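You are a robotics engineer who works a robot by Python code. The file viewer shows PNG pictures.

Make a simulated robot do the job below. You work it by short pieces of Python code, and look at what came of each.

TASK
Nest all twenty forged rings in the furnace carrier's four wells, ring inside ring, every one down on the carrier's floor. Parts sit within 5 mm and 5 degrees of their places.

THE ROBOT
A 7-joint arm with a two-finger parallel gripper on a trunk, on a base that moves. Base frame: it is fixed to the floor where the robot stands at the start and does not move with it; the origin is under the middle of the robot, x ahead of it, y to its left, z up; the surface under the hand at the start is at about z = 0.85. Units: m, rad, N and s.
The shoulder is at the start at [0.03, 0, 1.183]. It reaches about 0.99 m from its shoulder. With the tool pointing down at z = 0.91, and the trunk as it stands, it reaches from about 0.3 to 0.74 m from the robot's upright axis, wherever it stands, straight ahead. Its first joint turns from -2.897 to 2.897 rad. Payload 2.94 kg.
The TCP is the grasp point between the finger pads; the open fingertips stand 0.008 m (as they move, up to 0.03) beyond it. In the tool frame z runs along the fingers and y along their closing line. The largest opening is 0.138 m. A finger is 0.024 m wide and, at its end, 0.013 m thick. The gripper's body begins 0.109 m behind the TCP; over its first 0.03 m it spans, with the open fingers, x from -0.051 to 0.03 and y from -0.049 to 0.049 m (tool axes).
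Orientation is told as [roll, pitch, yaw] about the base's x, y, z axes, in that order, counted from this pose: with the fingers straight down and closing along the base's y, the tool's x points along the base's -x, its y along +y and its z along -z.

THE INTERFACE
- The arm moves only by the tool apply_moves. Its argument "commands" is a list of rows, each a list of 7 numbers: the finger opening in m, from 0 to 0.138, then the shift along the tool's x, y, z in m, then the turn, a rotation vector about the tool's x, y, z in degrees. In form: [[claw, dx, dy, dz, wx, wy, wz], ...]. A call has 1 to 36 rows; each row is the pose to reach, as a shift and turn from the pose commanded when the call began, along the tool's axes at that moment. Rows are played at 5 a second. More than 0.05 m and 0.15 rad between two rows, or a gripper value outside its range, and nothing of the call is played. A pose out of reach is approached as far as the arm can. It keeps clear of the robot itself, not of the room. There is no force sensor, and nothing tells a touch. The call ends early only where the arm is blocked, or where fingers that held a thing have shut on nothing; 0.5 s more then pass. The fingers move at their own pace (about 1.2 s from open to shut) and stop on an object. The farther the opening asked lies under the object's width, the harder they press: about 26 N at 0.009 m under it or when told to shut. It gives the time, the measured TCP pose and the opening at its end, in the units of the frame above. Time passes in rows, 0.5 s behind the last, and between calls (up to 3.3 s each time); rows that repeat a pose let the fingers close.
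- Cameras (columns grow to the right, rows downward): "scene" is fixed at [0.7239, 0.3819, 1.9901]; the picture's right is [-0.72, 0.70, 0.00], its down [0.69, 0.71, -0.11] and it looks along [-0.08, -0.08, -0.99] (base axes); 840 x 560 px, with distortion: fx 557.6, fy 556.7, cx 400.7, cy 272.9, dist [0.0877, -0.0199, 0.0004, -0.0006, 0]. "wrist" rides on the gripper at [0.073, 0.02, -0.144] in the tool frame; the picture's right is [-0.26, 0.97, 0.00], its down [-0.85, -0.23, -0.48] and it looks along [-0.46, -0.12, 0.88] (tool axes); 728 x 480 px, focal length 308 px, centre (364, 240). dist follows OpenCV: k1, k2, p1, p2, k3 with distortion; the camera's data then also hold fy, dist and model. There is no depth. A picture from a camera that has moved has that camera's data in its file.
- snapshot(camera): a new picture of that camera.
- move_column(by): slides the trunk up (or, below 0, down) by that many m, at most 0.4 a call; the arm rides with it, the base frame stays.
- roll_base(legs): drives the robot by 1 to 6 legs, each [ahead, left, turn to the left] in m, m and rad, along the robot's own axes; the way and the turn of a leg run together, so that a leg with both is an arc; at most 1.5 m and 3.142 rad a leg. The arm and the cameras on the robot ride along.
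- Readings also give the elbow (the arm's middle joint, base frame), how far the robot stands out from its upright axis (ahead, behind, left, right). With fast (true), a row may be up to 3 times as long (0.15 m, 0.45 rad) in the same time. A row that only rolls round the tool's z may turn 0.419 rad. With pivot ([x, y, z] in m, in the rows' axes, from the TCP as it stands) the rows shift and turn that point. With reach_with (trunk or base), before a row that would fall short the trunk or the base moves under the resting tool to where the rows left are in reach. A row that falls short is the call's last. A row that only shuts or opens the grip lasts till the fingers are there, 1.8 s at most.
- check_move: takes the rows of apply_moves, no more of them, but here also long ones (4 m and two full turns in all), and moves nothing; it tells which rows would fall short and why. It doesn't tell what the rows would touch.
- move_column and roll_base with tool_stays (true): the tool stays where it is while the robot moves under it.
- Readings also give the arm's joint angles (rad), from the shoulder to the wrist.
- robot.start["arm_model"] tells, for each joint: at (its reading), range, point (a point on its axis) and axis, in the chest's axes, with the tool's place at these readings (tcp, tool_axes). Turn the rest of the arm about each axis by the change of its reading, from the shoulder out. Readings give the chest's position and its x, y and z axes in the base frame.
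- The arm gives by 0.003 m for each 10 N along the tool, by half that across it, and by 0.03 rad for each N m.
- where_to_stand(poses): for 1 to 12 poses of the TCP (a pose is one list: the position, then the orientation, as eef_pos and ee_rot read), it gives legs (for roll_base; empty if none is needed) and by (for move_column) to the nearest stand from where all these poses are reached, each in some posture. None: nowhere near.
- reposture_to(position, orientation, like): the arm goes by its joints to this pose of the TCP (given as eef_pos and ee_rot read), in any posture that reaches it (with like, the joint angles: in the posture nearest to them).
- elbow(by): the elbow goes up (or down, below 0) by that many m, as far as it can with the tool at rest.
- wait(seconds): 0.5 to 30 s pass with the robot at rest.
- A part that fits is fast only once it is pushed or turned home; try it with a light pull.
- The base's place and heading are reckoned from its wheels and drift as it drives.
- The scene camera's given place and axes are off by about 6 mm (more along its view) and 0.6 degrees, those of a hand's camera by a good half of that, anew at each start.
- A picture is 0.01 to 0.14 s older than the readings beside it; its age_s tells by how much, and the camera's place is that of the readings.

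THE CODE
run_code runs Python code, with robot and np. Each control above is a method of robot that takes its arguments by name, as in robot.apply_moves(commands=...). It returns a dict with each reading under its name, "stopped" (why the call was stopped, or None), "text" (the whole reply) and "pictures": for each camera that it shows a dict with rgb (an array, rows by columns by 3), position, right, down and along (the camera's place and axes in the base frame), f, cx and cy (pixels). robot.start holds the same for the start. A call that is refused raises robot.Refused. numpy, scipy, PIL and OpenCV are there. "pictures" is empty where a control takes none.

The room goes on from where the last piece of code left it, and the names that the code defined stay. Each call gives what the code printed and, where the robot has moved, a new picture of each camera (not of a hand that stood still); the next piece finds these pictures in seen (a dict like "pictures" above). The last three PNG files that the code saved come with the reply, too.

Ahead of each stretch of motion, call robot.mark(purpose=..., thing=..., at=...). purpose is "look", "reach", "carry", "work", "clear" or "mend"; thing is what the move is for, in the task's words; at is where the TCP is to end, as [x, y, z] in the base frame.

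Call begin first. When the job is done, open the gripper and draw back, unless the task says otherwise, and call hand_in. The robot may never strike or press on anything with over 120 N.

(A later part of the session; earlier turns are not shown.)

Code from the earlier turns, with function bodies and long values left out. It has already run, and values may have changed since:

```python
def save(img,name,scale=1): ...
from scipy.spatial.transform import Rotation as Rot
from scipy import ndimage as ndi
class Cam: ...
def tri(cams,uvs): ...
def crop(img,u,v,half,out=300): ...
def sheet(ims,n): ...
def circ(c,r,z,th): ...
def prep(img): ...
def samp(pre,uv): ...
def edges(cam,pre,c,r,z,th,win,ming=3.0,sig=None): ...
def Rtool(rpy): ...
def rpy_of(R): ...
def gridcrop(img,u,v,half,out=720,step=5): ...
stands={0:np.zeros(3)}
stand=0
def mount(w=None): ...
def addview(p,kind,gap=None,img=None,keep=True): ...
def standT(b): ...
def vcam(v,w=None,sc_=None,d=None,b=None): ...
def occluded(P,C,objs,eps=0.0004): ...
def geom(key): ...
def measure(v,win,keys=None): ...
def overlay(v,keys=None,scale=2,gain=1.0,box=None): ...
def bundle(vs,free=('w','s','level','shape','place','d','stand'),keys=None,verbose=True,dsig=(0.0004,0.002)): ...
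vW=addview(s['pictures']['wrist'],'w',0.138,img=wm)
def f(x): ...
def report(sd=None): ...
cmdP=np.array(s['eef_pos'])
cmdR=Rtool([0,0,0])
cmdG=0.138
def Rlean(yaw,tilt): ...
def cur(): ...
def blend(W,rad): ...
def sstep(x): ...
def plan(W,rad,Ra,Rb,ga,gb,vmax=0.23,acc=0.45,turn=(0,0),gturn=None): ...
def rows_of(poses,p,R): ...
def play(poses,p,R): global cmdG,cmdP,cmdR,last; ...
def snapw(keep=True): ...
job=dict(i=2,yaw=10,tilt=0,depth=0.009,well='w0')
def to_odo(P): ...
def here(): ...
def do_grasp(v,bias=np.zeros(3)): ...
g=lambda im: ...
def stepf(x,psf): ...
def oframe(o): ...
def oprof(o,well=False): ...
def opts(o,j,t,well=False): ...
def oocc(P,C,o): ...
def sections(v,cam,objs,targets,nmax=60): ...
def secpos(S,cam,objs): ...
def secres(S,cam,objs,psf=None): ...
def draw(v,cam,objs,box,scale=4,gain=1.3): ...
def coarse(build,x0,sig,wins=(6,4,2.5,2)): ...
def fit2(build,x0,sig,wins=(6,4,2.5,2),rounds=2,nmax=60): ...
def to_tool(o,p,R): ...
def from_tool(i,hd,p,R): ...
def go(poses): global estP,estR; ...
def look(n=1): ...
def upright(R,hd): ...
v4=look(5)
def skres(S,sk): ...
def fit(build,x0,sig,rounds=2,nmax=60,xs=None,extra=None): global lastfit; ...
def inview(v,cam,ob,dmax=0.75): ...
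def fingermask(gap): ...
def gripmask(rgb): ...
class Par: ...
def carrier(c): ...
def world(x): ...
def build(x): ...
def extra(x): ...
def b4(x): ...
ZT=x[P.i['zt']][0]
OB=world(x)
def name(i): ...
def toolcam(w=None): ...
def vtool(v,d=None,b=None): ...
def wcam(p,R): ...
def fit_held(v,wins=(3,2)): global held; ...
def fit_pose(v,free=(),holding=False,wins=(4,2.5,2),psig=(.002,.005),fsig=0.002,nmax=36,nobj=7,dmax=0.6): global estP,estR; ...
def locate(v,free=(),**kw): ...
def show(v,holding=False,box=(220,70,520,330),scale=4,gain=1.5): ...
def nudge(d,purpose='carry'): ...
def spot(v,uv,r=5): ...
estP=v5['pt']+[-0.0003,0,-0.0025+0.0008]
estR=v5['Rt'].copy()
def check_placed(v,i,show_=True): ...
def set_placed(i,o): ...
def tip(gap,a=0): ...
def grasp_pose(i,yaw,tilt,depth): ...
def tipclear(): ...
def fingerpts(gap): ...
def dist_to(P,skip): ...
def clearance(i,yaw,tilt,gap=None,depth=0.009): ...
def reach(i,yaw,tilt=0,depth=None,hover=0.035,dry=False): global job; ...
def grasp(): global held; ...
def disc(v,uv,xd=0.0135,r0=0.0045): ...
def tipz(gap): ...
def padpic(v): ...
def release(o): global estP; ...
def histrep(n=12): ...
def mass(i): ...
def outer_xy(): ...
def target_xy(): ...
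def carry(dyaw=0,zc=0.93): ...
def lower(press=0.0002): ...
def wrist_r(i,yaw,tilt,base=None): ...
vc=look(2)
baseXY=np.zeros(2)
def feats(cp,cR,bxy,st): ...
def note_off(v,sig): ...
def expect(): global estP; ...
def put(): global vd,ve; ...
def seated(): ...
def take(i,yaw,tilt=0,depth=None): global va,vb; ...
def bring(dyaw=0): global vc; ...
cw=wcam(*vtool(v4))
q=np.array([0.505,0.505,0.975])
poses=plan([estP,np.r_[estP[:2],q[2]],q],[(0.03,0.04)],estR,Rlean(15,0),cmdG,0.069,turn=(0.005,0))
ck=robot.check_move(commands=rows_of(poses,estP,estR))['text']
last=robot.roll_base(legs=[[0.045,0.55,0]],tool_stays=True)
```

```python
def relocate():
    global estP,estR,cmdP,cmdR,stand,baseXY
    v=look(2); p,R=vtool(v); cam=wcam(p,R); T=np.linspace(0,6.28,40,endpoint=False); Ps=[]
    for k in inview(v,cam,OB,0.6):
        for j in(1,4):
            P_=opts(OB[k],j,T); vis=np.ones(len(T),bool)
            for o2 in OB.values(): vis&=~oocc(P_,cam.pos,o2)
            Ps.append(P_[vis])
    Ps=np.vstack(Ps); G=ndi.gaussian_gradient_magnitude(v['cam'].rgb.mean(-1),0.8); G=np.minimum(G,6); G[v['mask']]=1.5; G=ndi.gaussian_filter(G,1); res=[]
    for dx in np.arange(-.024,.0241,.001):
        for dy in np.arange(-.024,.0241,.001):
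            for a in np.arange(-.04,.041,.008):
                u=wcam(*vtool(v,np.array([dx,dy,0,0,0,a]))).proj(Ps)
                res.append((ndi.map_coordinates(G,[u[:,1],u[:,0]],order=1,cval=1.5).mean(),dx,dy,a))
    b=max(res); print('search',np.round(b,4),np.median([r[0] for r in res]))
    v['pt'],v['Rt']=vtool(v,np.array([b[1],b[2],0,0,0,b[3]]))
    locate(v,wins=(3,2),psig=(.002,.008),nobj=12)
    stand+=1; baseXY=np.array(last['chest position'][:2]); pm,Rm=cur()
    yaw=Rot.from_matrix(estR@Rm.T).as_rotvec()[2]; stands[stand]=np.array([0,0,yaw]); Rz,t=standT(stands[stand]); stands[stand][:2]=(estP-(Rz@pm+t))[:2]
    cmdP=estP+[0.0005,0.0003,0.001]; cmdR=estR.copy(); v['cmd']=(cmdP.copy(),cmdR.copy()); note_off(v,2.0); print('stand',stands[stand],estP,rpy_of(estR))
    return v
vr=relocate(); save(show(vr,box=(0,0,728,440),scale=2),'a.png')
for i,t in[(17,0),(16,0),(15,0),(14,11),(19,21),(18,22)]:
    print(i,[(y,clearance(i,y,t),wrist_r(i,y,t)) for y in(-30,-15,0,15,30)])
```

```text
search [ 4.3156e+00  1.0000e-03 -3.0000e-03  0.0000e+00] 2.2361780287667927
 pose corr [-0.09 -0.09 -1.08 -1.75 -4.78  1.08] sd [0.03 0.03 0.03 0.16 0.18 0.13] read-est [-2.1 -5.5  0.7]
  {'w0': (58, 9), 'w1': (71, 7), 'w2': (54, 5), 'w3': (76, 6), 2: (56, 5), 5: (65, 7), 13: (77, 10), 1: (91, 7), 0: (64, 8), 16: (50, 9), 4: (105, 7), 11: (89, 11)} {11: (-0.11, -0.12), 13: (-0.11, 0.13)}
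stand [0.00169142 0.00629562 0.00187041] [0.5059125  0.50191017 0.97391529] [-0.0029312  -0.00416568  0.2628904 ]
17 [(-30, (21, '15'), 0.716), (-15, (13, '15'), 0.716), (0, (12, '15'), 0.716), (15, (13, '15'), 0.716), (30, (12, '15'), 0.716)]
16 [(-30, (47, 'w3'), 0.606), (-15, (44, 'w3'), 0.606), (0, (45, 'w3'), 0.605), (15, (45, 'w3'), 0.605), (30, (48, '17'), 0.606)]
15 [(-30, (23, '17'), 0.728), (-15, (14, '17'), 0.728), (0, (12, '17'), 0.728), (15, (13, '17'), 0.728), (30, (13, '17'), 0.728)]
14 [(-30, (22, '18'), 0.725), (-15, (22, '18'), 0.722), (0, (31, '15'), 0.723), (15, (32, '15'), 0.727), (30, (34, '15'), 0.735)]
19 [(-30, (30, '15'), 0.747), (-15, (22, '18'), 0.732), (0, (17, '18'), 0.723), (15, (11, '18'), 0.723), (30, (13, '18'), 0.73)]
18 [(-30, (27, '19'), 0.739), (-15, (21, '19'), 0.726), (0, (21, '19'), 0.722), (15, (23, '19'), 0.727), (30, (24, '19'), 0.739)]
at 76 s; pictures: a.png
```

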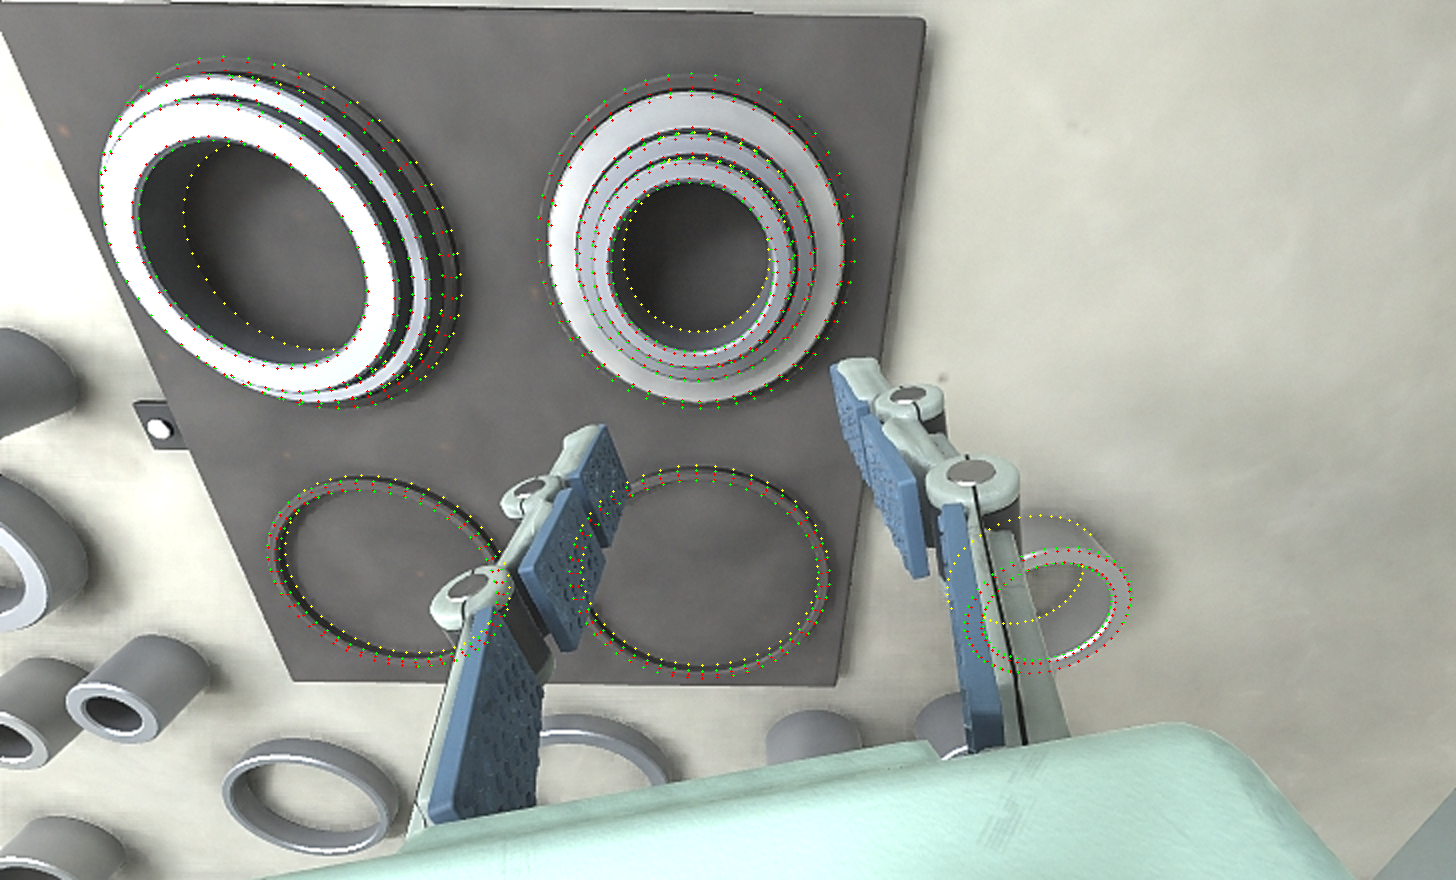

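```python
take(17,10,0,0.0082); bring(0); put(); histrep(5)
```

```text
clearance at grasp (13, '15') on the way (0.028519404198301547, '17')
t 78.2 rows 10 stop None pos [0.7489 0.644  0.9455] err [-3.1 -5.1  0.7] rot err [ 5.  3. -3.] vs cmd [-3.6 -5.4 -0.3] [ 5.  3. -3.] gap 0.0694 chest [0.0424, 0.5405, 1.1831]
 pose corr [-1.22  1.24  0.93  2.57  4.65 -3.58] sd [0.13 0.11 0.07 0.24 0.39 0.79] read-est [-3.1 -6.6  2.1]
  {'w3': (47, 5), 14: (106, 11), 19: (80, 9), 16: (44, 6), 15: (66, 6), 17: (104, 8)} {17: (0.1, -0.41), 15: (-1.08, -0.0), 19: (-1.59, 0.08), 16: (-0.03, -0.45), 14: (-1.04, -1.72)}
 expect shift [ 0.04  0.02 -0.09]
t 79.9 rows 5 stop None pos [0.7524 0.6423 0.9101] err [ 0.3 -6.4  0.3] rot err [0. 0. 6.] vs cmd [-1.5 -5.3  0.1] [3. 5. 3.] gap 0.0571 chest [0.0424, 0.5406, 1.1831]
 held shift [-1.96 -0.45 -0.01  1.72  3.62] sd [0.03 0.02 0.08 1.15 1.09] [{17: (135, 9)}] in tool [ 1.5 -0.  61.9]
 pose corr [ 1.68 -0.26 -0.   -3.09 -1.92  5.4 ] sd [0.09 0.09 0.09 0.29 0.41 0.52] read-est [-1.2 -5.3  0.5]
  {'w3': (37, 6), 14: (79, 11), 19: (69, 13), 16: (34, 6), 15: (73, 7)} {}
 gripped: ring moved [-0.31 -0.84 -0.02] tilt [-0.08  0.1 ] tip clear -0.17 gap-OD 0.1
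 clearance on the way (0.012149999999996684, '4')
t 83.4 rows 15 stop None pos [0.4681 0.4841 0.9613] err [-2.3 -6.4 -2.8] rot err [-0.  3.  1.] vs cmd [-2.1 -6.1 -2.2] [-1.  6.  3.] gap 0.0571 chest [0.0425, 0.5405, 1.1831]
 held shift [-0.05  0.02  0.02 -2.04  1.27] sd [0.03 0.02 0.07 1.5  0.97] [{17: (135, 6)}] in tool [ 1.6 -0.1 61.9]
 pose corr [-0.74 -0.35 -2.38 -2.09  1.25  1.34] sd [0.04 0.04 0.06 0.26 0.31 0.15] read-est [-2.2 -5.3  0.1]
  {'w0': (57, 10), 'w1': (48, 6), 'w2': (51, 5), 'w3': (68, 7), 5: (49, 6), 0: (40, 8), 4: (46, 7)} {}
 expect shift [0.12 0.04 0.29]
 lower by [  0.6   0.3 -39.6] turn [-4. -3.  0.] tip clear -0.2
t 85.0 rows 7 stop None pos [0.4685 0.4848 0.9228] err [-1.9 -5.7  0.4] rot err [ 4. -4. -2.] vs cmd [-2.5 -5.8 -1. ] [ 2. -0.  1.] gap 0.0571 chest [0.0424, 0.5404, 1.1832]
 held shift [-0.02 -0.01 -0.01  2.05 -2.13] sd [0.03 0.02 0.08 1.24 1.18] [{17: (115, 6)}] in tool [ 1.6  0.  61.9]
 pose corr [ 0.16 -0.35  0.01  2.38 -3.8   0.13] sd [0.03 0.04 0.05 0.29 0.36 0.15] read-est [-3.4 -6.9  1. ]
  {'w0': (56, 10), 'w1': (51, 6), 'w2': (53, 5), 'w3': (35, 7), 5: (51, 6), 0: (41, 9), 4: (39, 8)} {}
 ring off well [ 0.39 -0.24  0.31] off outer [0.59 0.1 ] tilt [ 0.25 -0.34]
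t 86.4 rows 4 stop None pos [0.4684 0.4849 0.9514] err [-2.2 -5.2  1. ] rot err [ 0. -1. -2.] vs cmd [-2.6 -5.7 -0.4] [-0. -1.  1.] gap 0.0665 chest [0.0423, 0.5406, 1.1831]
 pose corr [ 0.3   0.74  1.14 -1.07 -0.4  -0.04] sd [0.04 0.06 0.05 0.55 0.31 0.17] read-est [-1.9 -5.5  1. ]
  {'w0': (58, 9), 'w2': (56, 5), 'w3': (81, 5), 5: (55, 5), 0: (52, 8), 4: (55, 8), 17: (90, 5)} {17: (-0.31, 0.12)}
 placed 17 off well [ 0.16 -0.14 -0.13] tilt [-0.04 -0.05] sd [0.08 0.05 0.1  1.47 1.36] [{17: (130, 6)}]
[0.751 0.65  0.946] vision-cmd [-1.7  0.9 -0.1] [ 2.6  4.6 -3.6] read-cmd [-4.8 -5.7  2. ] [ 6.1  3.8 -2.1]
[0.754 0.648 0.91 ] vision-cmd [-0.2  0.8 -0.2] [-0.5  2.7  1.8] read-cmd [-1.4 -4.5  0.3] [1.7 1.2 1.9]
[0.47  0.49  0.962] vision-cmd [-0.5 -0.  -1.7] [-2.6  4.   3.2] read-cmd [-2.6 -5.3 -1.6] [-0.9  6.4  2.8]
[0.471 0.49  0.922] vision-cmd [-0.4 -0.5 -1.4] [-0.2  0.2  3.3] read-cmd [-3.8 -7.3 -0.4] [-1.2  1.   1.2]
[0.471 0.491 0.952] vision-cmd [-0.1  0.3 -0.2] [-1.3 -0.2  3.2] read-cmd [-2.  -5.2  0.7] [-1.4  0.1  3.6]
at 86 s; pictures: scene, wrist, b.png, a.png
```

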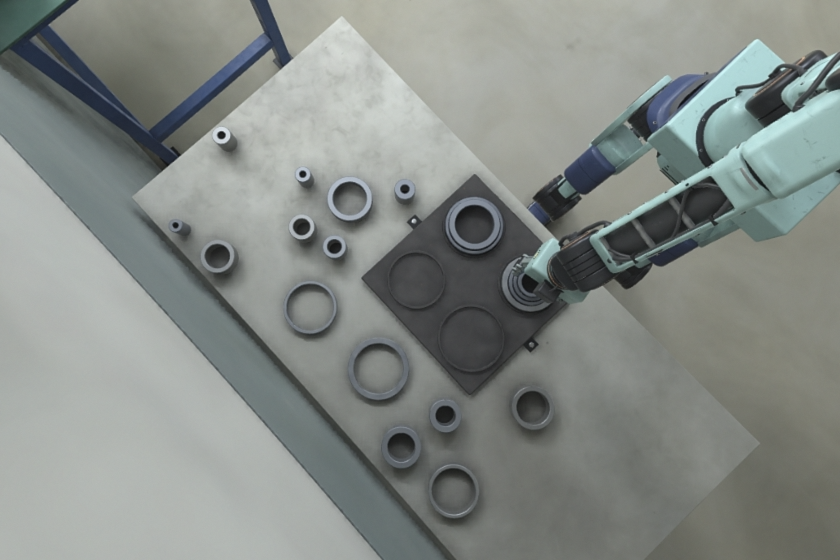

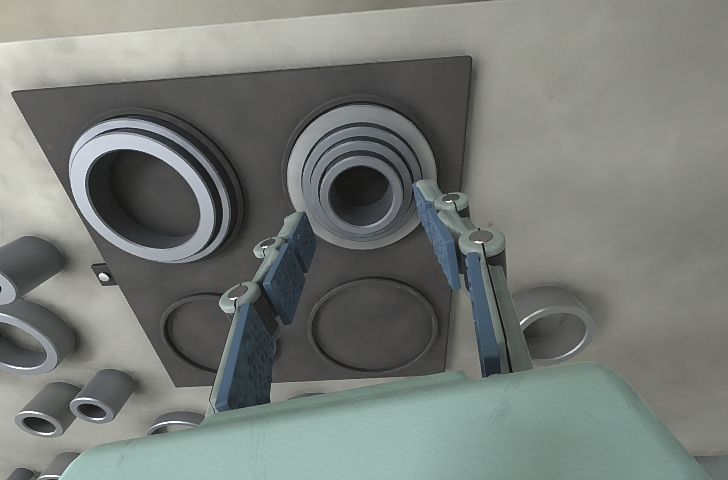

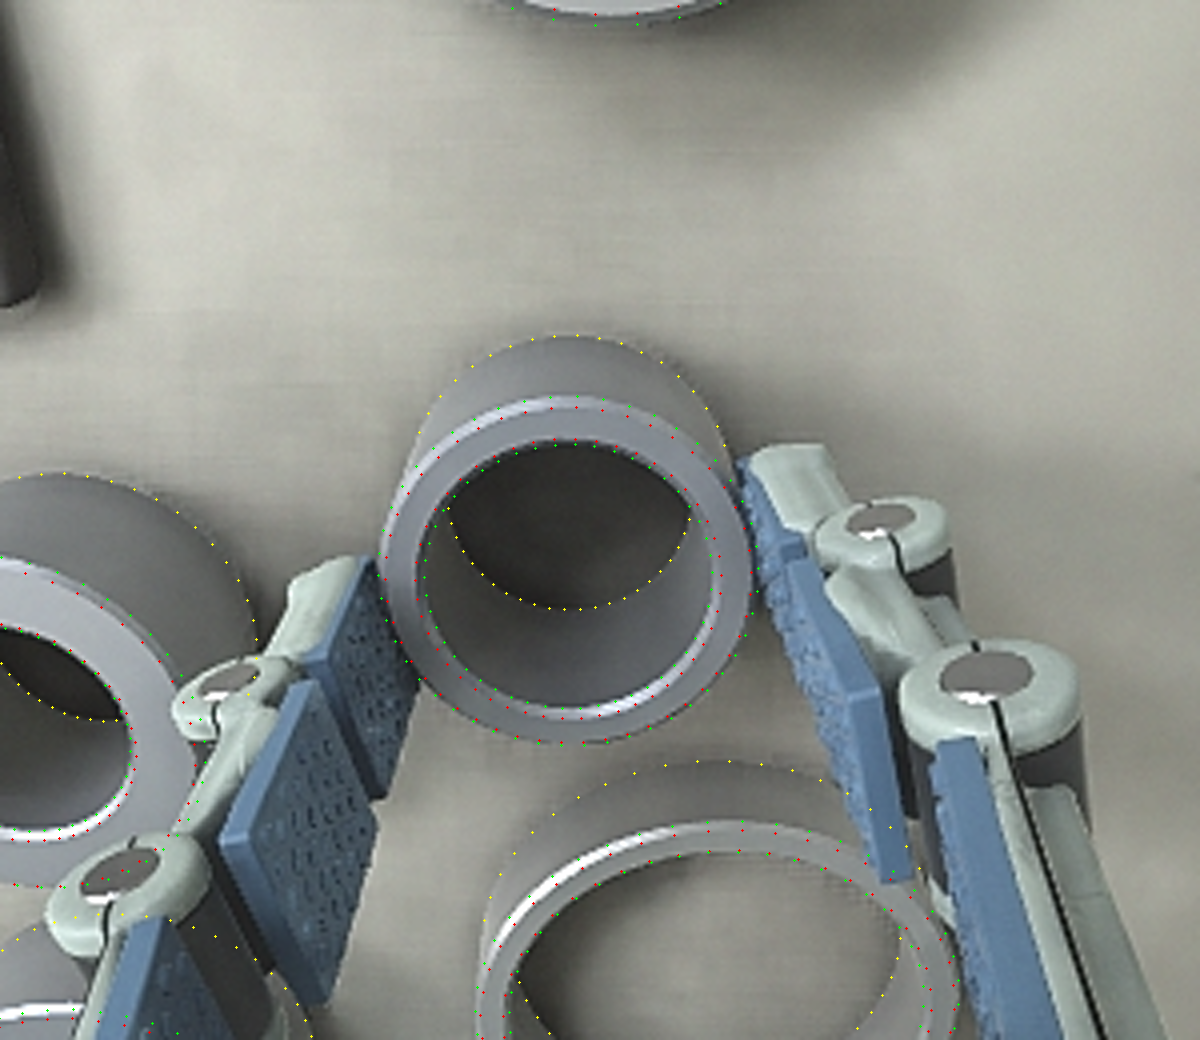

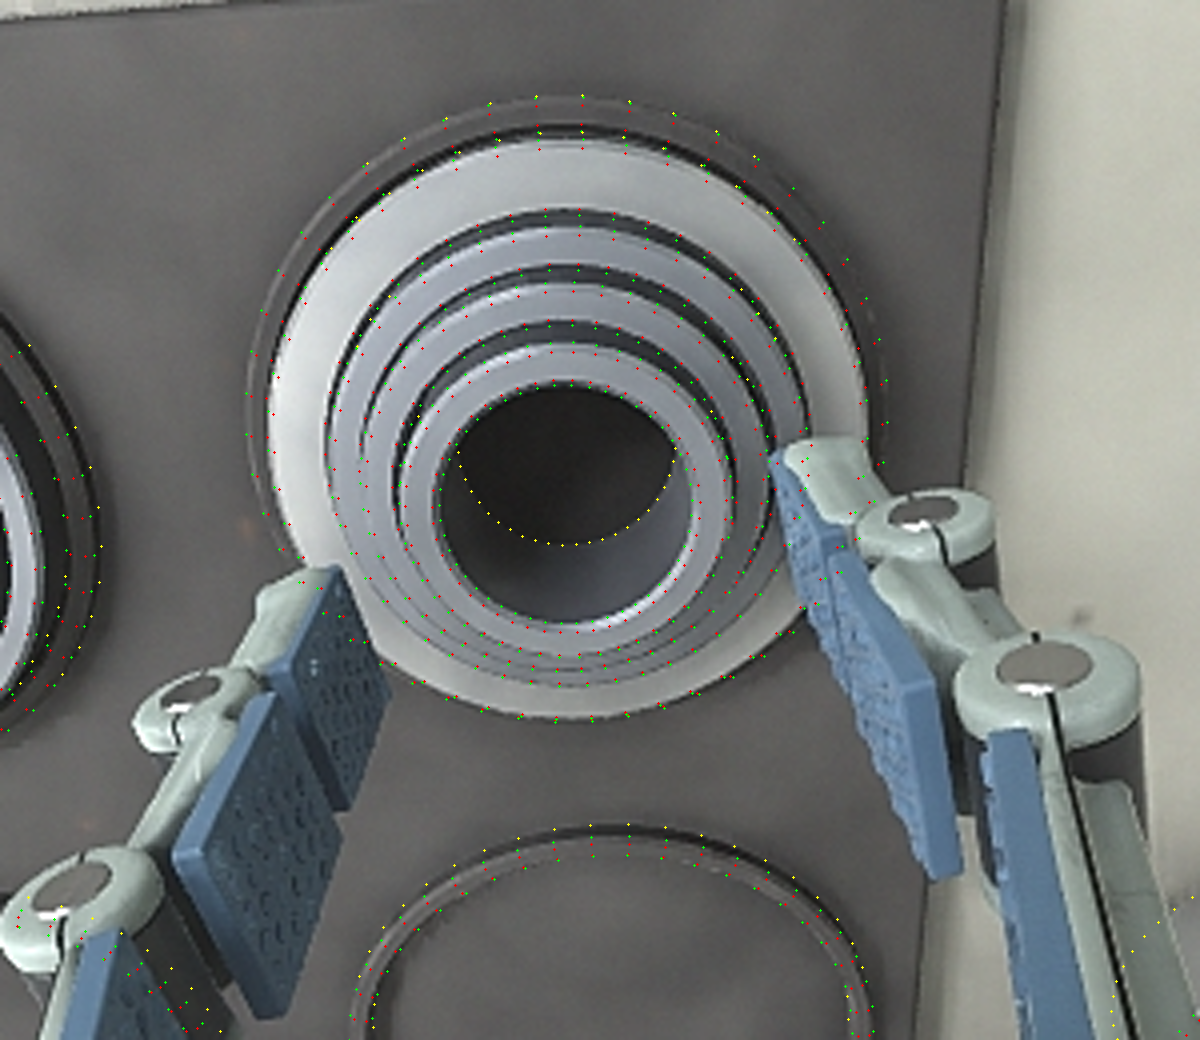

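```python
take(14,0,12,0.0092); bring(0); put(); histrep(5)
for i,t in[(19,21),(18,22)]:
    print(i,[(y,clearance(i,y,t),wrist_r(i,y,t)) for y in(-10,0,10)])
```

```text
clearance at grasp (32, '15') on the way (0.029760391211725315, '17')
t 89.3 rows 12 stop None pos [0.8022 0.3953 0.9052] err [-1.5 -7.3 -3.1] rot err [ 3.  1. -6.] vs cmd [-1.2 -6.  -3.1] [ 2.  1. -3.] gap 0.1343 chest [0.0423, 0.5405, 1.1834]
 pose corr [ 0.31 -2.69 -2.98  0.34  1.27 -4.12] sd [0.1  0.12 0.04 0.21 0.63 0.47] read-est [-2.3 -6.5  0.7]
  {14: (106, 13), 13: (70, 9), 18: (18, 11), 12: (31, 16), 15: (69, 11)} {14: (0.33, 0.04), 18: (-1.49, 0.4), 13: (0.17, -0.01), 12: (-0.24, 0.02)}
 expect shift [-0.51  1.12  1.53]
t 91.1 rows 5 stop None pos [0.8019 0.3963 0.8736] err [-2.1 -6.4  0.3] rot err [2. 2. 3.] vs cmd [-2.1 -6.7 -1.2] [1. 3. 3.] gap 0.1221 chest [0.0423, 0.5405, 1.1834]
 held shift [-0.14 -0.06  0.14 -1.97 -2.14] sd [0.02 0.02 0.05 0.84 0.78] [{14: (145, 11)}] in tool [ 5.4 -0.1 24.7]
 pose corr [ 0.06 -0.03 -0.09  1.13  1.96  4.78] sd [0.11 0.11 0.07 0.27 0.52 0.61] read-est [-2.8 -6.7  1.3]
  {13: (77, 13), 18: (61, 13), 15: (44, 13)} {}
 gripped: ring moved [-0.1  -0.09  0.05] tilt [-0.05 -0.01] tip clear -0.27 gap-OD 0.1
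 clearance on the way (0.012199999999991112, 'w3')
t 93.9 rows 12 stop None pos [0.6276 0.4838 0.903 ] err [-1.7 -3.9  0.6] rot err [-0.  0. -0.] vs cmd [-1.9 -4.9 -0.5] [0. 3. 4.] gap 0.1221 chest [0.0427, 0.5405, 1.1834]
 held shift [-0.02 -0.02 -0.07 -0.02  0.8 ] sd [0.01 0.01 0.03 0.54 0.52] [{14: (145, 6)}] in tool [ 5.4 -0.1 24.7]
 pose corr [ 0.51  1.47  0.45 -2.15  1.66 -0.34] sd [0.02 0.03 0.03 0.12 0.23 0.14] read-est [-2.3 -6.4  2. ]
  {'w1': (78, 5), 'w3': (57, 6), 13: (50, 11), 19: (57, 8), 16: (80, 18), 11: (61, 13)} {16: (-0.13, 0.11), 19: (-0.25, 0.26), 11: (-0.05, -0.24), 13: (-0.19, -0.15)}
 expect shift [-0.38 -0.39 -0.27]
 lower by [ -0.1  -1.1 -16.8] turn [-2. -2.  0.] tip clear -0.2
t 95.1 rows 5 stop None pos [0.6276 0.4822 0.8857] err [-1.7 -5.5 -0.1] rot err [  6.  -5. -11.] vs cmd [-1.8 -5.5 -1. ] [ 4. -0. -7.] gap 0.1221 chest [0.0427, 0.5405, 1.1834]
 held shift [-0.01  0.01  0.01  0.   -0.8 ] sd [0.02 0.01 0.04 0.57 0.59] [{14: (136, 7)}] in tool [ 5.4 -0.1 24.7]
 pose corr [-0.19 -0.17  0.4   3.74 -3.9  -9.89] sd [0.02 0.03 0.03 0.13 0.21 0.14] read-est [-2.  -6.   2.2]
  {'w1': (74, 6), 'w3': (44, 7), 13: (51, 11), 19: (66, 11), 16: (67, 14), 11: (51, 21)} {11: (0.02, -0.11)}
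 ring off well [-0.09 -0.07  0.72] off outer [-0.09 -0.07] tilt [ 0.21 -0.27]
t 96.6 rows 4 stop None pos [0.6264 0.4816 0.9131] err [-2.7 -5.9 -1.1] rot err [ 2. -0.  5.] vs cmd [-3.  -6.1 -1.6] [ 4.  1. -1.] gap 0.1304 chest [0.0424, 0.5405, 1.1834]
 pose corr [-0.52 -0.04 -1.01 -1.31 -1.68  5.96] sd [0.02 0.02 0.03 0.12 0.29 0.14] read-est [-1.9 -5.9  1.6]
  {'w1': (76, 5), 'w3': (54, 7), 14: (99, 7), 19: (52, 9), 16: (88, 15), 15: (40, 20), 11: (76, 13)} {14: (-0.03, 0.21), 15: (0.08, 0.21)}
 placed 14 off well [-0.09  0.12 -0.08] tilt [-0.08  0.03] sd [0.03 0.01 0.04 0.7  0.71] [{14: (143, 5)}]
[0.804 0.4   0.905] vision-cmd [ 0.6 -1.4 -3. ] [-1.   1.1 -0.9] read-cmd [-1.7 -7.9 -2.4] [ 0.3  2.1 -0.7]
[0.804 0.403 0.873] vision-cmd [ 0.1 -0.3 -1.6] [0.2 3.  3.9] read-cmd [-2.7 -7.  -0.3] [1.6 3.8 2.4]
[0.63  0.489 0.903] vision-cmd [ 0.3  0.5 -0.6] [-2.   4.7  3.6] read-cmd [-2.  -5.9  1.4] [-1.1  5.8  4.8]
[0.629 0.488 0.886] vision-cmd [-0.3 -0.1 -0.5] [ 1.8  0.8 -6.3] read-cmd [-2.3 -6.2  1.7] [ 4.3  0.2 -7.3]
[0.629 0.487 0.913] vision-cmd [-0.8 -0.2 -1.5] [ 0.5 -0.9 -0.4] read-cmd [-2.7 -6.2  0.1] [ 1.9 -0.5  0. ]
19 [(-10, (20, '18'), 0.726), (0, (17, '18'), 0.721), (10, (13, '18'), 0.72)]
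18 [(-10, (20, '19'), 0.723), (0, (21, '19'), 0.721), (10, (23, '19'), 0.723)]
at 97 s; pictures: scene, wrist, b.png, a.png
```

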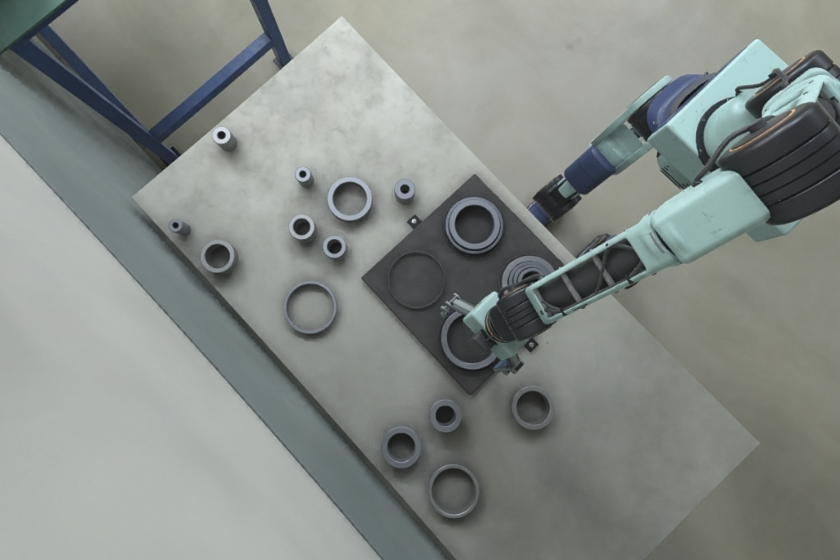

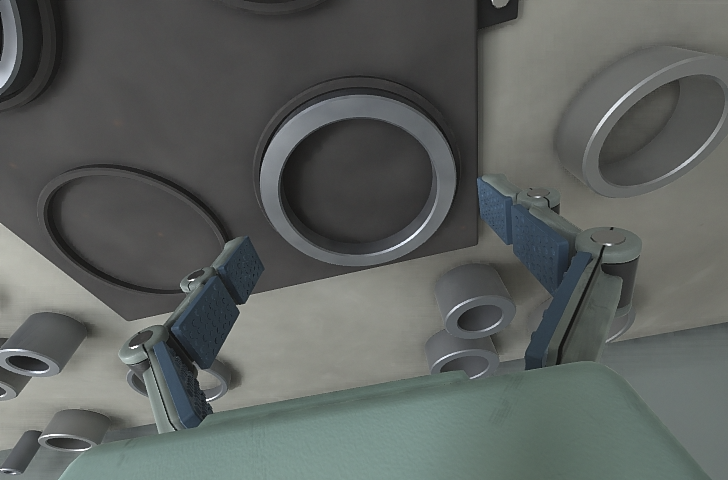

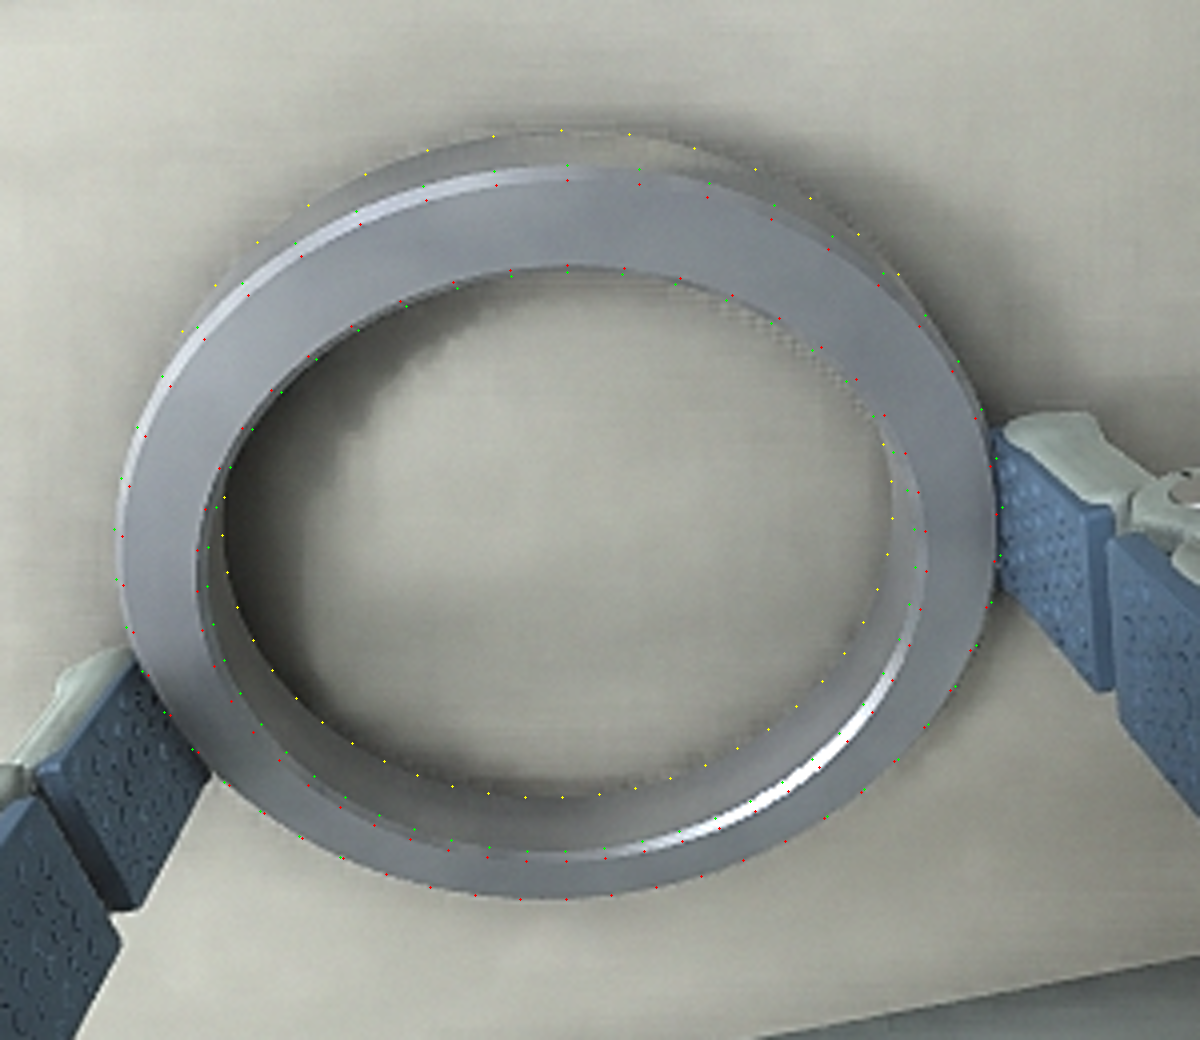

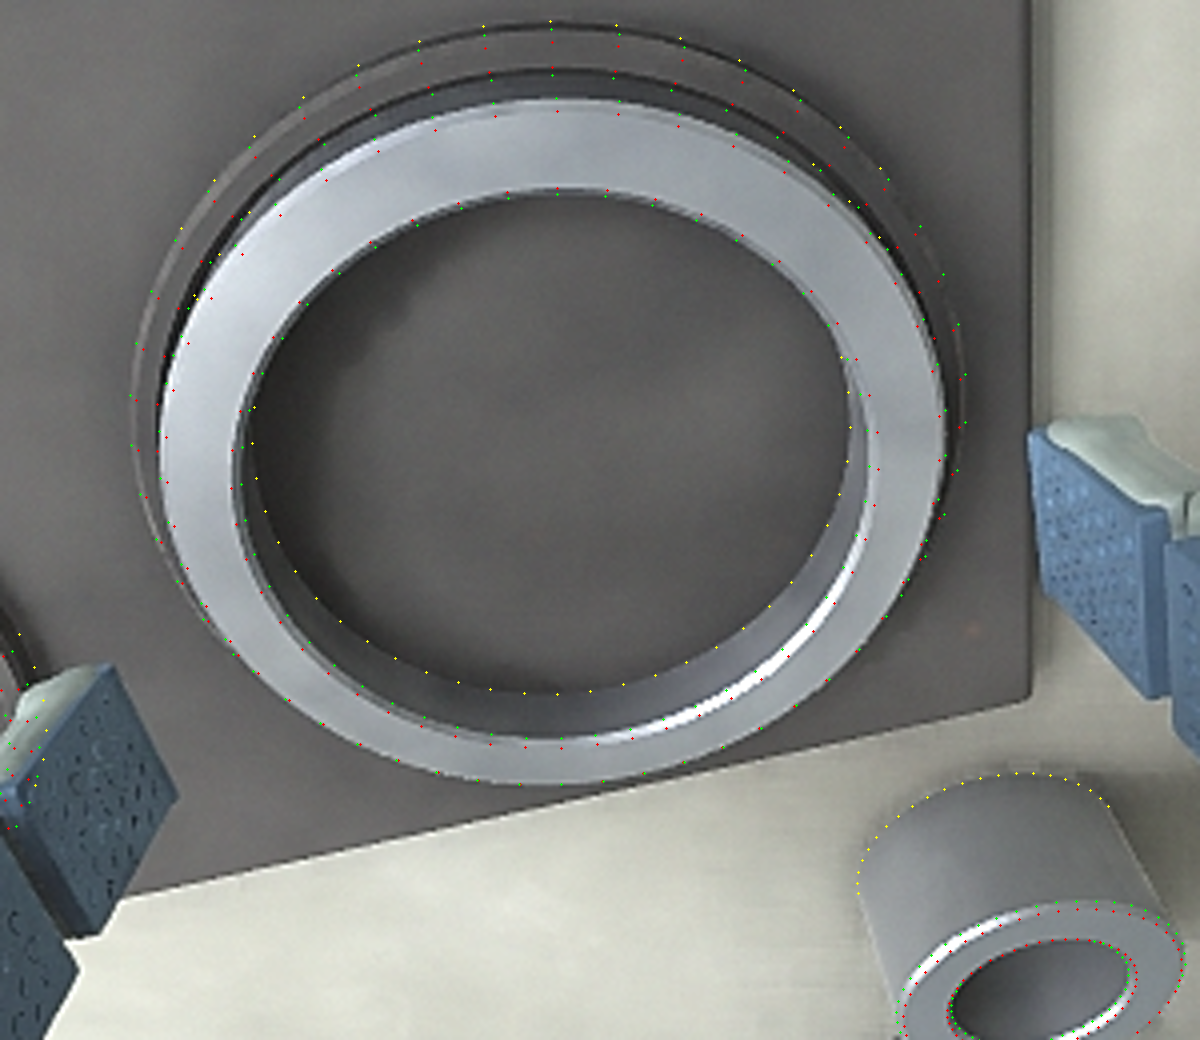

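```python
take(19,0,21,0.0085); bring(0); put(); histrep(5)
```

```text
clearance at grasp (17, '18') on the way (0.030345699970701148, '19')
t 99.3 rows 11 stop None pos [0.8498 0.6602 0.9244] err [-2.4 -8.5 -0.7] rot err [ 0.  5. -3.] vs cmd [-3.1 -8.8 -1.9] [ 0.  4. -3.] gap 0.1092 chest [0.0425, 0.5405, 1.1834]
 pose corr [-0.66 -1.27 -0.91 -3.74  4.78 -3.49] sd [0.26 0.16 0.05 0.38 0.45 2.03] read-est [-2.2 -6.9  2.6]
  {19: (105, 12), 18: (66, 9), 15: (90, 7)} {19: (0.14, 0.04), 18: (0.08, 0.11)}
 expect shift [0.49 0.99 0.84]
t 101.0 rows 5 stop None pos [0.8515 0.6614 0.8907] err [-0.8 -7.3  0.6] rot err [ 6. -3.  6.] vs cmd [-1.9 -8.  -0.7] [2. 0. 2.] gap 0.0963 chest [0.0424, 0.5405, 1.1834]
 held shift [-0.46 -0.04 -0.06 -3.72  4.36] sd [0.06 0.03 0.07 0.94 0.91] [{19: (140, 20)}] in tool [10.9 -0.1 41.1]
 pose corr [ 0.49  0.14  0.39  3.2  -2.47  3.31] sd [0.25 0.17 0.14 0.66 0.65 1.87] read-est [-3.  -6.1 -0.5]
  {18: (61, 9), 15: (58, 9)} {18: (-0.01, -0.14)}
 gripped: ring moved [0.04 0.16 0.33] tilt [-0.03  0.11] tip clear -0.41 gap-OD -0.7
 clearance on the way (0.012149999999997893, '14')
t 104.3 rows 14 stop None pos [0.6223 0.4821 0.9269] err [-2.1 -5.5 -1.6] rot err [2. 3. 3.] vs cmd [-2.7 -5.9 -2.1] [2. 4. 2.] gap 0.0963 chest [0.0426, 0.5405, 1.1833]
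 held shift [ 0.   -0.03 -0.12  0.09  0.71] sd [0.04 0.02 0.05 0.69 0.64] [{19: (141, 9)}] in tool [10.9 -0.2 41.2]
 pose corr [-0.84  0.91 -2.06 -0.27  1.85  2.83] sd [0.02 0.02 0.03 0.12 0.28 0.15] read-est [-2.8 -7.1  1.7]
  {'w1': (95, 7), 'w3': (51, 7), 14: (64, 8), 16: (98, 14), 18: (37, 10), 15: (30, 11), 11: (90, 14)} {18: (0.01, 0.1)}
 expect shift [ 0.58 -0.58  0.73]
 lower by [  0.2  -0.3 -24.2] turn [-0. -3.  0.] tip clear -0.3
t 105.7 rows 6 stop None pos [0.6232 0.4816 0.9039] err [-1.2 -6.   0.9] rot err [2. 4. 0.] vs cmd [-2.1 -6.1 -0.9] [2. 7. 2.] gap 0.0963 chest [0.0426, 0.5406, 1.1833]
 held shift [ 0.05  0.   -0.04 -0.64 -1.15] sd [0.04 0.02 0.05 0.62 0.67] [{19: (121, 8)}] in tool [10.9 -0.2 41.3]
 pose corr [-0.16 -0.3   0.24 -0.72  2.69 -0.66] sd [0.02 0.02 0.03 0.13 0.22 0.15] read-est [-2.6 -5.7  0.3]
  {'w1': (86, 6), 'w3': (48, 8), 14: (47, 9), 13: (55, 12), 16: (79, 17), 18: (26, 12), 11: (76, 20)} {}
 ring off well [-0.2  -0.35  0.58] off outer [-0.03 -0.5 ] tilt [-0.08  0.09]
t 107.2 rows 4 stop None pos [0.623  0.4816 0.9328] err [-1.2 -5.7  1.6] rot err [ 3. -4. -1.] vs cmd [-2.1 -6.1 -0. ] [2. 2. 0.] gap 0.1064 chest [0.0423, 0.5404, 1.1833]
 pose corr [-0.11  0.07  0.65  0.96 -5.12 -0.63] sd [0.02 0.02 0.03 0.14 0.28 0.15] read-est [-2.8 -5.7  1.8]
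  {'w1': (96, 7), 'w3': (52, 7), 14: (58, 8), 19: (91, 10), 16: (101, 10), 18: (44, 5), 15: (44, 11)} {19: (0.12, -0.0)}
 placed 19 off well [ 0.01 -0.38 -0.12] tilt [-0.11 -0.03] sd [0.06 0.02 0.06 0.79 0.84] [{19: (133, 9)}]
[0.852 0.667 0.924] vision-cmd [-1.4 -1.6 -2.1] [-3.3  3.9 -3.8] read-cmd [-3.6 -8.4  0.5] [-2.3  4.4 -3.6]
[0.853 0.669 0.891] vision-cmd [-0.6 -0.6 -0.9] [-0.1  1.4 -0.5] read-cmd [-3.6 -6.7 -1.4] [1.9 0.9 1.8]
[0.624 0.489 0.926] vision-cmd [-1.5  0.5 -2.6] [-0.4  3.3  2.3] read-cmd [-4.2 -6.7 -0.9] [1.2 3.7 2.1]
[0.624 0.487 0.903] vision-cmd [-1.1 -0.4 -1.6] [-1.1  6.   1.6] read-cmd [-3.7 -6.1 -1.4] [0.2 5.9 3. ]
[0.624 0.487 0.932] vision-cmd [-1.1 -0.3 -1. ] [-0.1  0.8  1. ] read-cmd [-3.9 -6.1  0.8] [1.1 1.6 0.9]
at 107 s; pictures: scene, wrist, b.png, a.png
```

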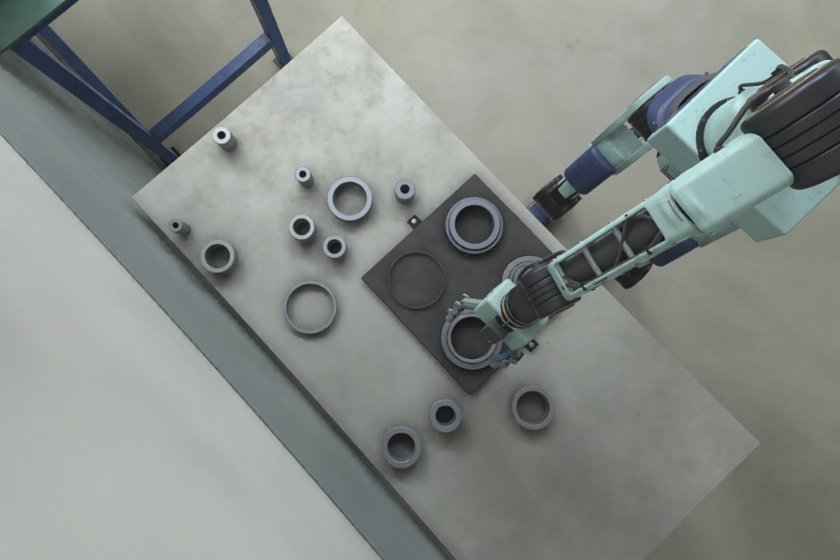

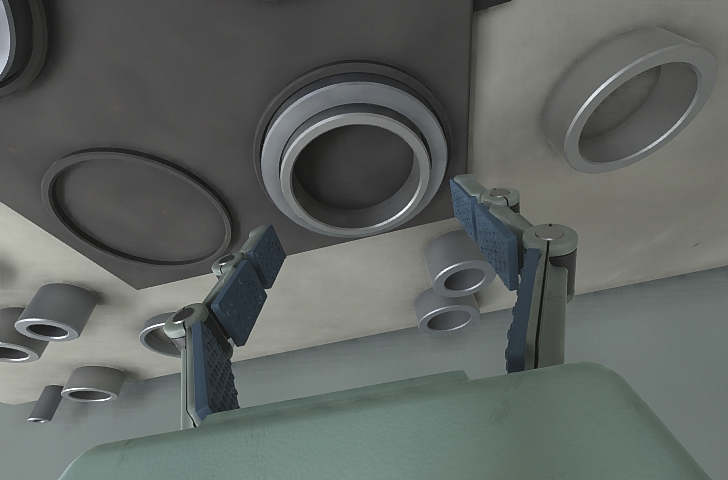

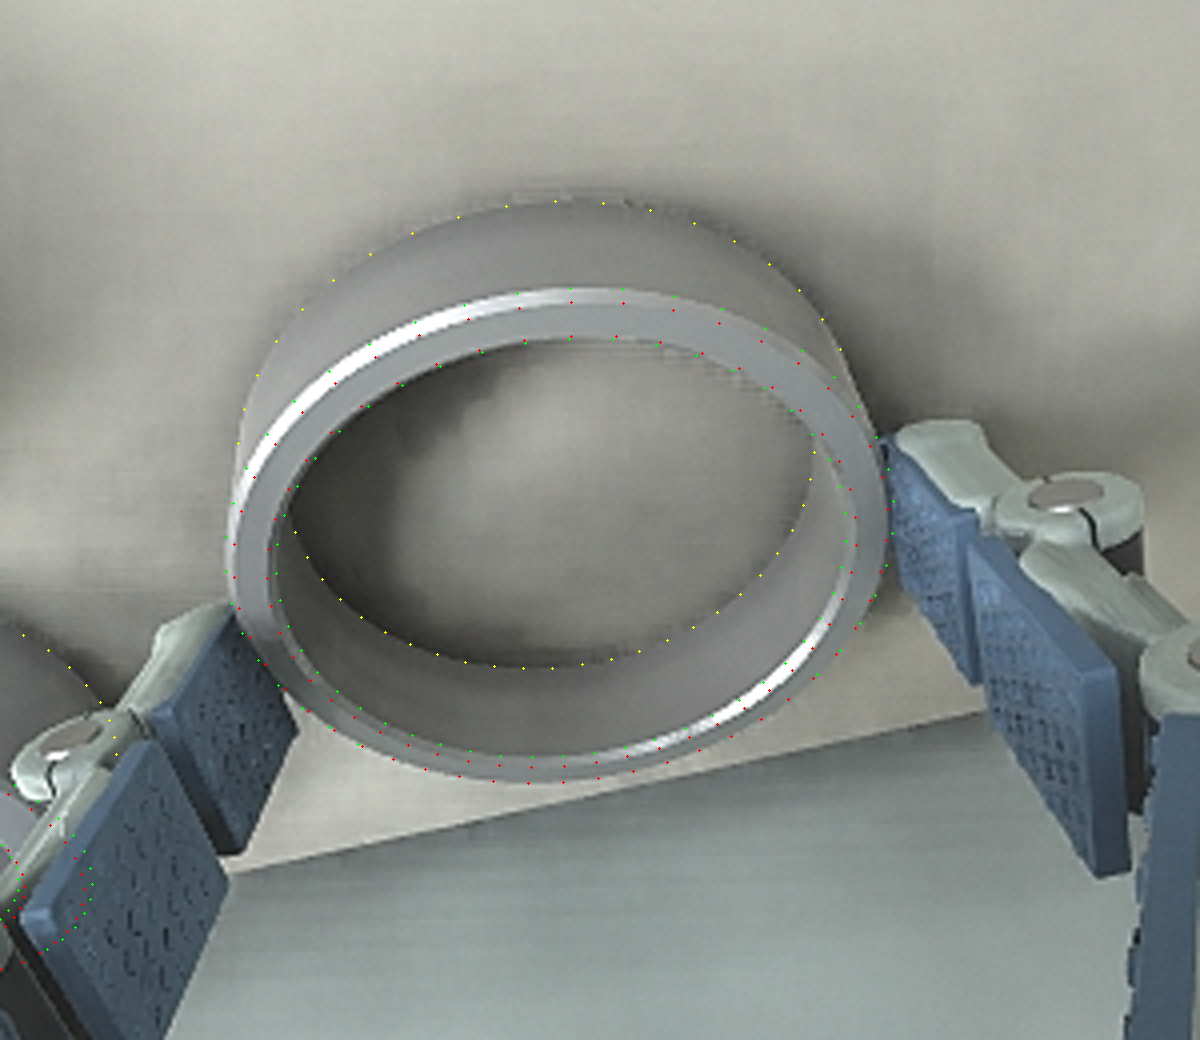

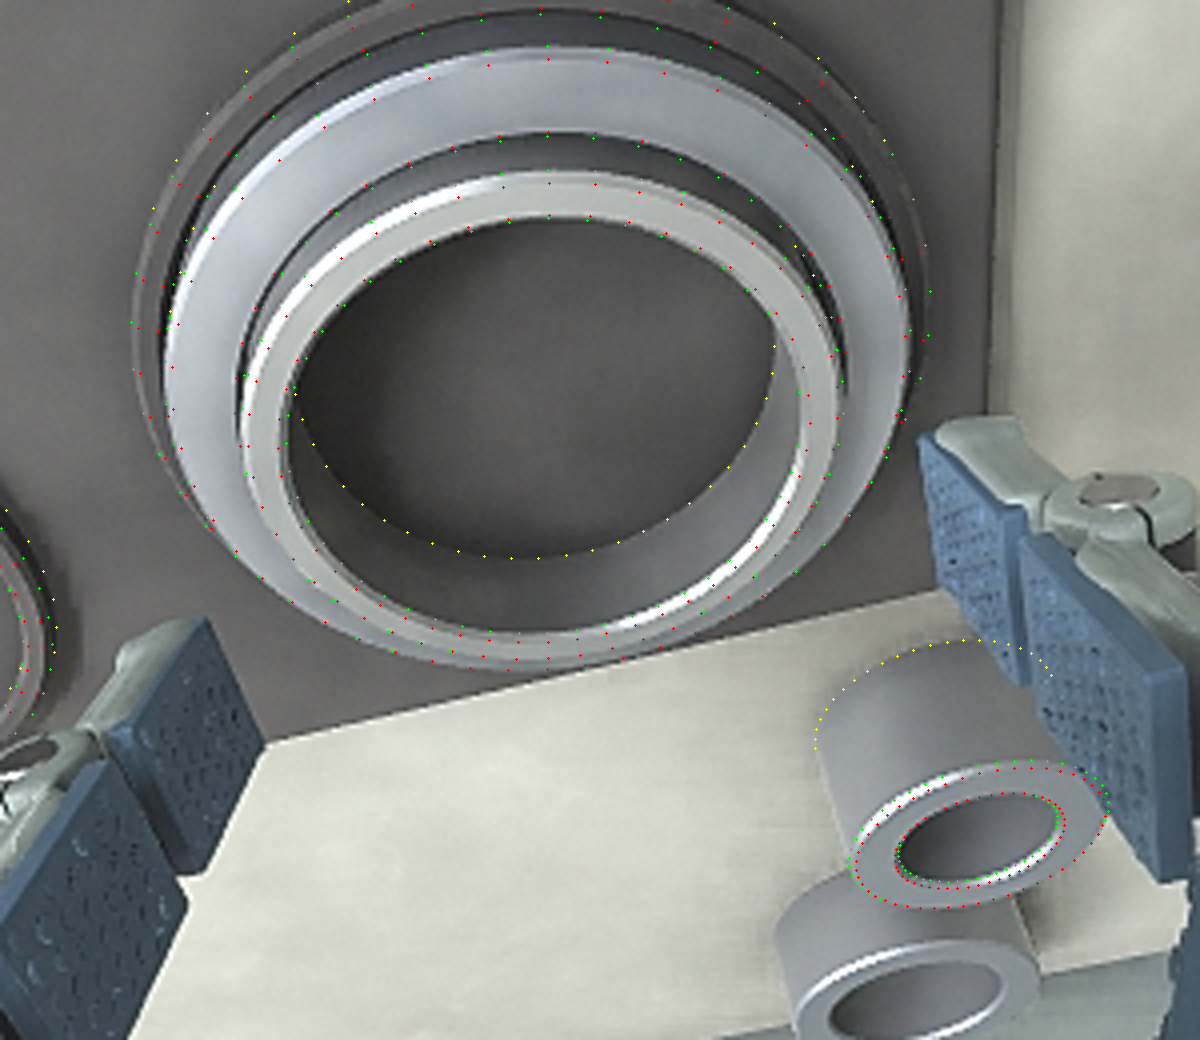

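```python
def locate(v,free=(),**kw):
    fit_pose.free=list(free)
    if not inview(v,wcam(*vtool(v)),{k:o for k,o in OB.items() if not(kw.get('holding') and k==job['i'])},0.6):
        print(' nothing to locate by'); return None
    return fit_pose(v,free,**kw)
take(18,0,22,0.0087); bring(0); save(show(vc,True),'a.png'); print(last['joint angles'])
```

```text
clearance at grasp (55, '15') on the way (0.029029513638745542, '18')
t 109.7 rows 10 stop None pos [0.8654 0.5352 0.9345] err [-1.2 -5.4 -1.9] rot err [ 5. -0. -2.] vs cmd [-2.3 -5.5 -3.1] [ 5.  1. -1.] gap 0.0894 chest [0.0424, 0.5406, 1.1833]
 pose corr [ 0.77  0.59 -1.75  3.21  0.67 -0.92] sd [0.16 0.42 0.07 1.18 0.58 4.17] read-est [-1.7 -5.1  0.3]
  {18: (102, 11), 15: (36, 6)} {18: (0.01, 0.21)}
 expect shift [-0.23 -0.51  1.17]
t 111.6 rows 5 stop None pos [0.8649 0.5338 0.902 ] err [-1.7 -7.   0.6] rot err [ 1. -7. -2.] vs cmd [-2.3 -6.9 -1.2] [ 4. -6. -2.] gap 0.0763 chest [0.0423, 0.5405, 1.1833]
 held shift [-0.2  -0.1   0.45 -0.07  8.63] sd [0.08 0.03 0.09 1.12 1.11] [{18: (133, 11)}] in tool [13.9 -0.1 51.6]
 pose corr [-0.02 -0.07 -0.42 -2.38 -5.32  0.04] sd [0.16 0.31 0.13 0.94 0.84 2.88] read-est [-2.5 -7.2  1.3]
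  {15: (50, 6)} {}
 gripped: ring moved [-0.2  -0.3   0.07] tilt [-0.14  0.19] tip clear -1.16 gap-OD -0.7
 clearance on the way (0.012150000000000008, '1')
t 115.5 rows 18 stop None pos [0.4581 0.3235 0.9502] err [-1.4 -5.9  3. ] rot err [-1.  7. -2.] vs cmd [-2.1 -6.  -0.9] [-0.  3. -2.] gap 0.0763 chest [0.0427, 0.5403, 1.1834]
 held shift [ 0.04 -0.03 -0.12  1.43 -2.83] sd [0.04 0.02 0.05 0.87 0.65] [{18: (134, 8)}] in tool [13.8 -0.1 51.8]
 pose corr [-0.21  0.79  2.38 -3.1   8.72 -1.73] sd [0.02 0.03 0.04 0.25 0.22 0.19] read-est [-2.7 -6.1  1.1]
  {'w0': (53, 7), 'w1': (70, 9), 'w2': (36, 7), 'w3': (31, 9), 2: (44, 8), 1: (55, 7), 8: (66, 12)} {}
[0.995, 0.426, 0.387, 2.29, 0.471, 0.164, -1.117]
at 116 s; pictures: scene, wrist, b.png, a.png
```

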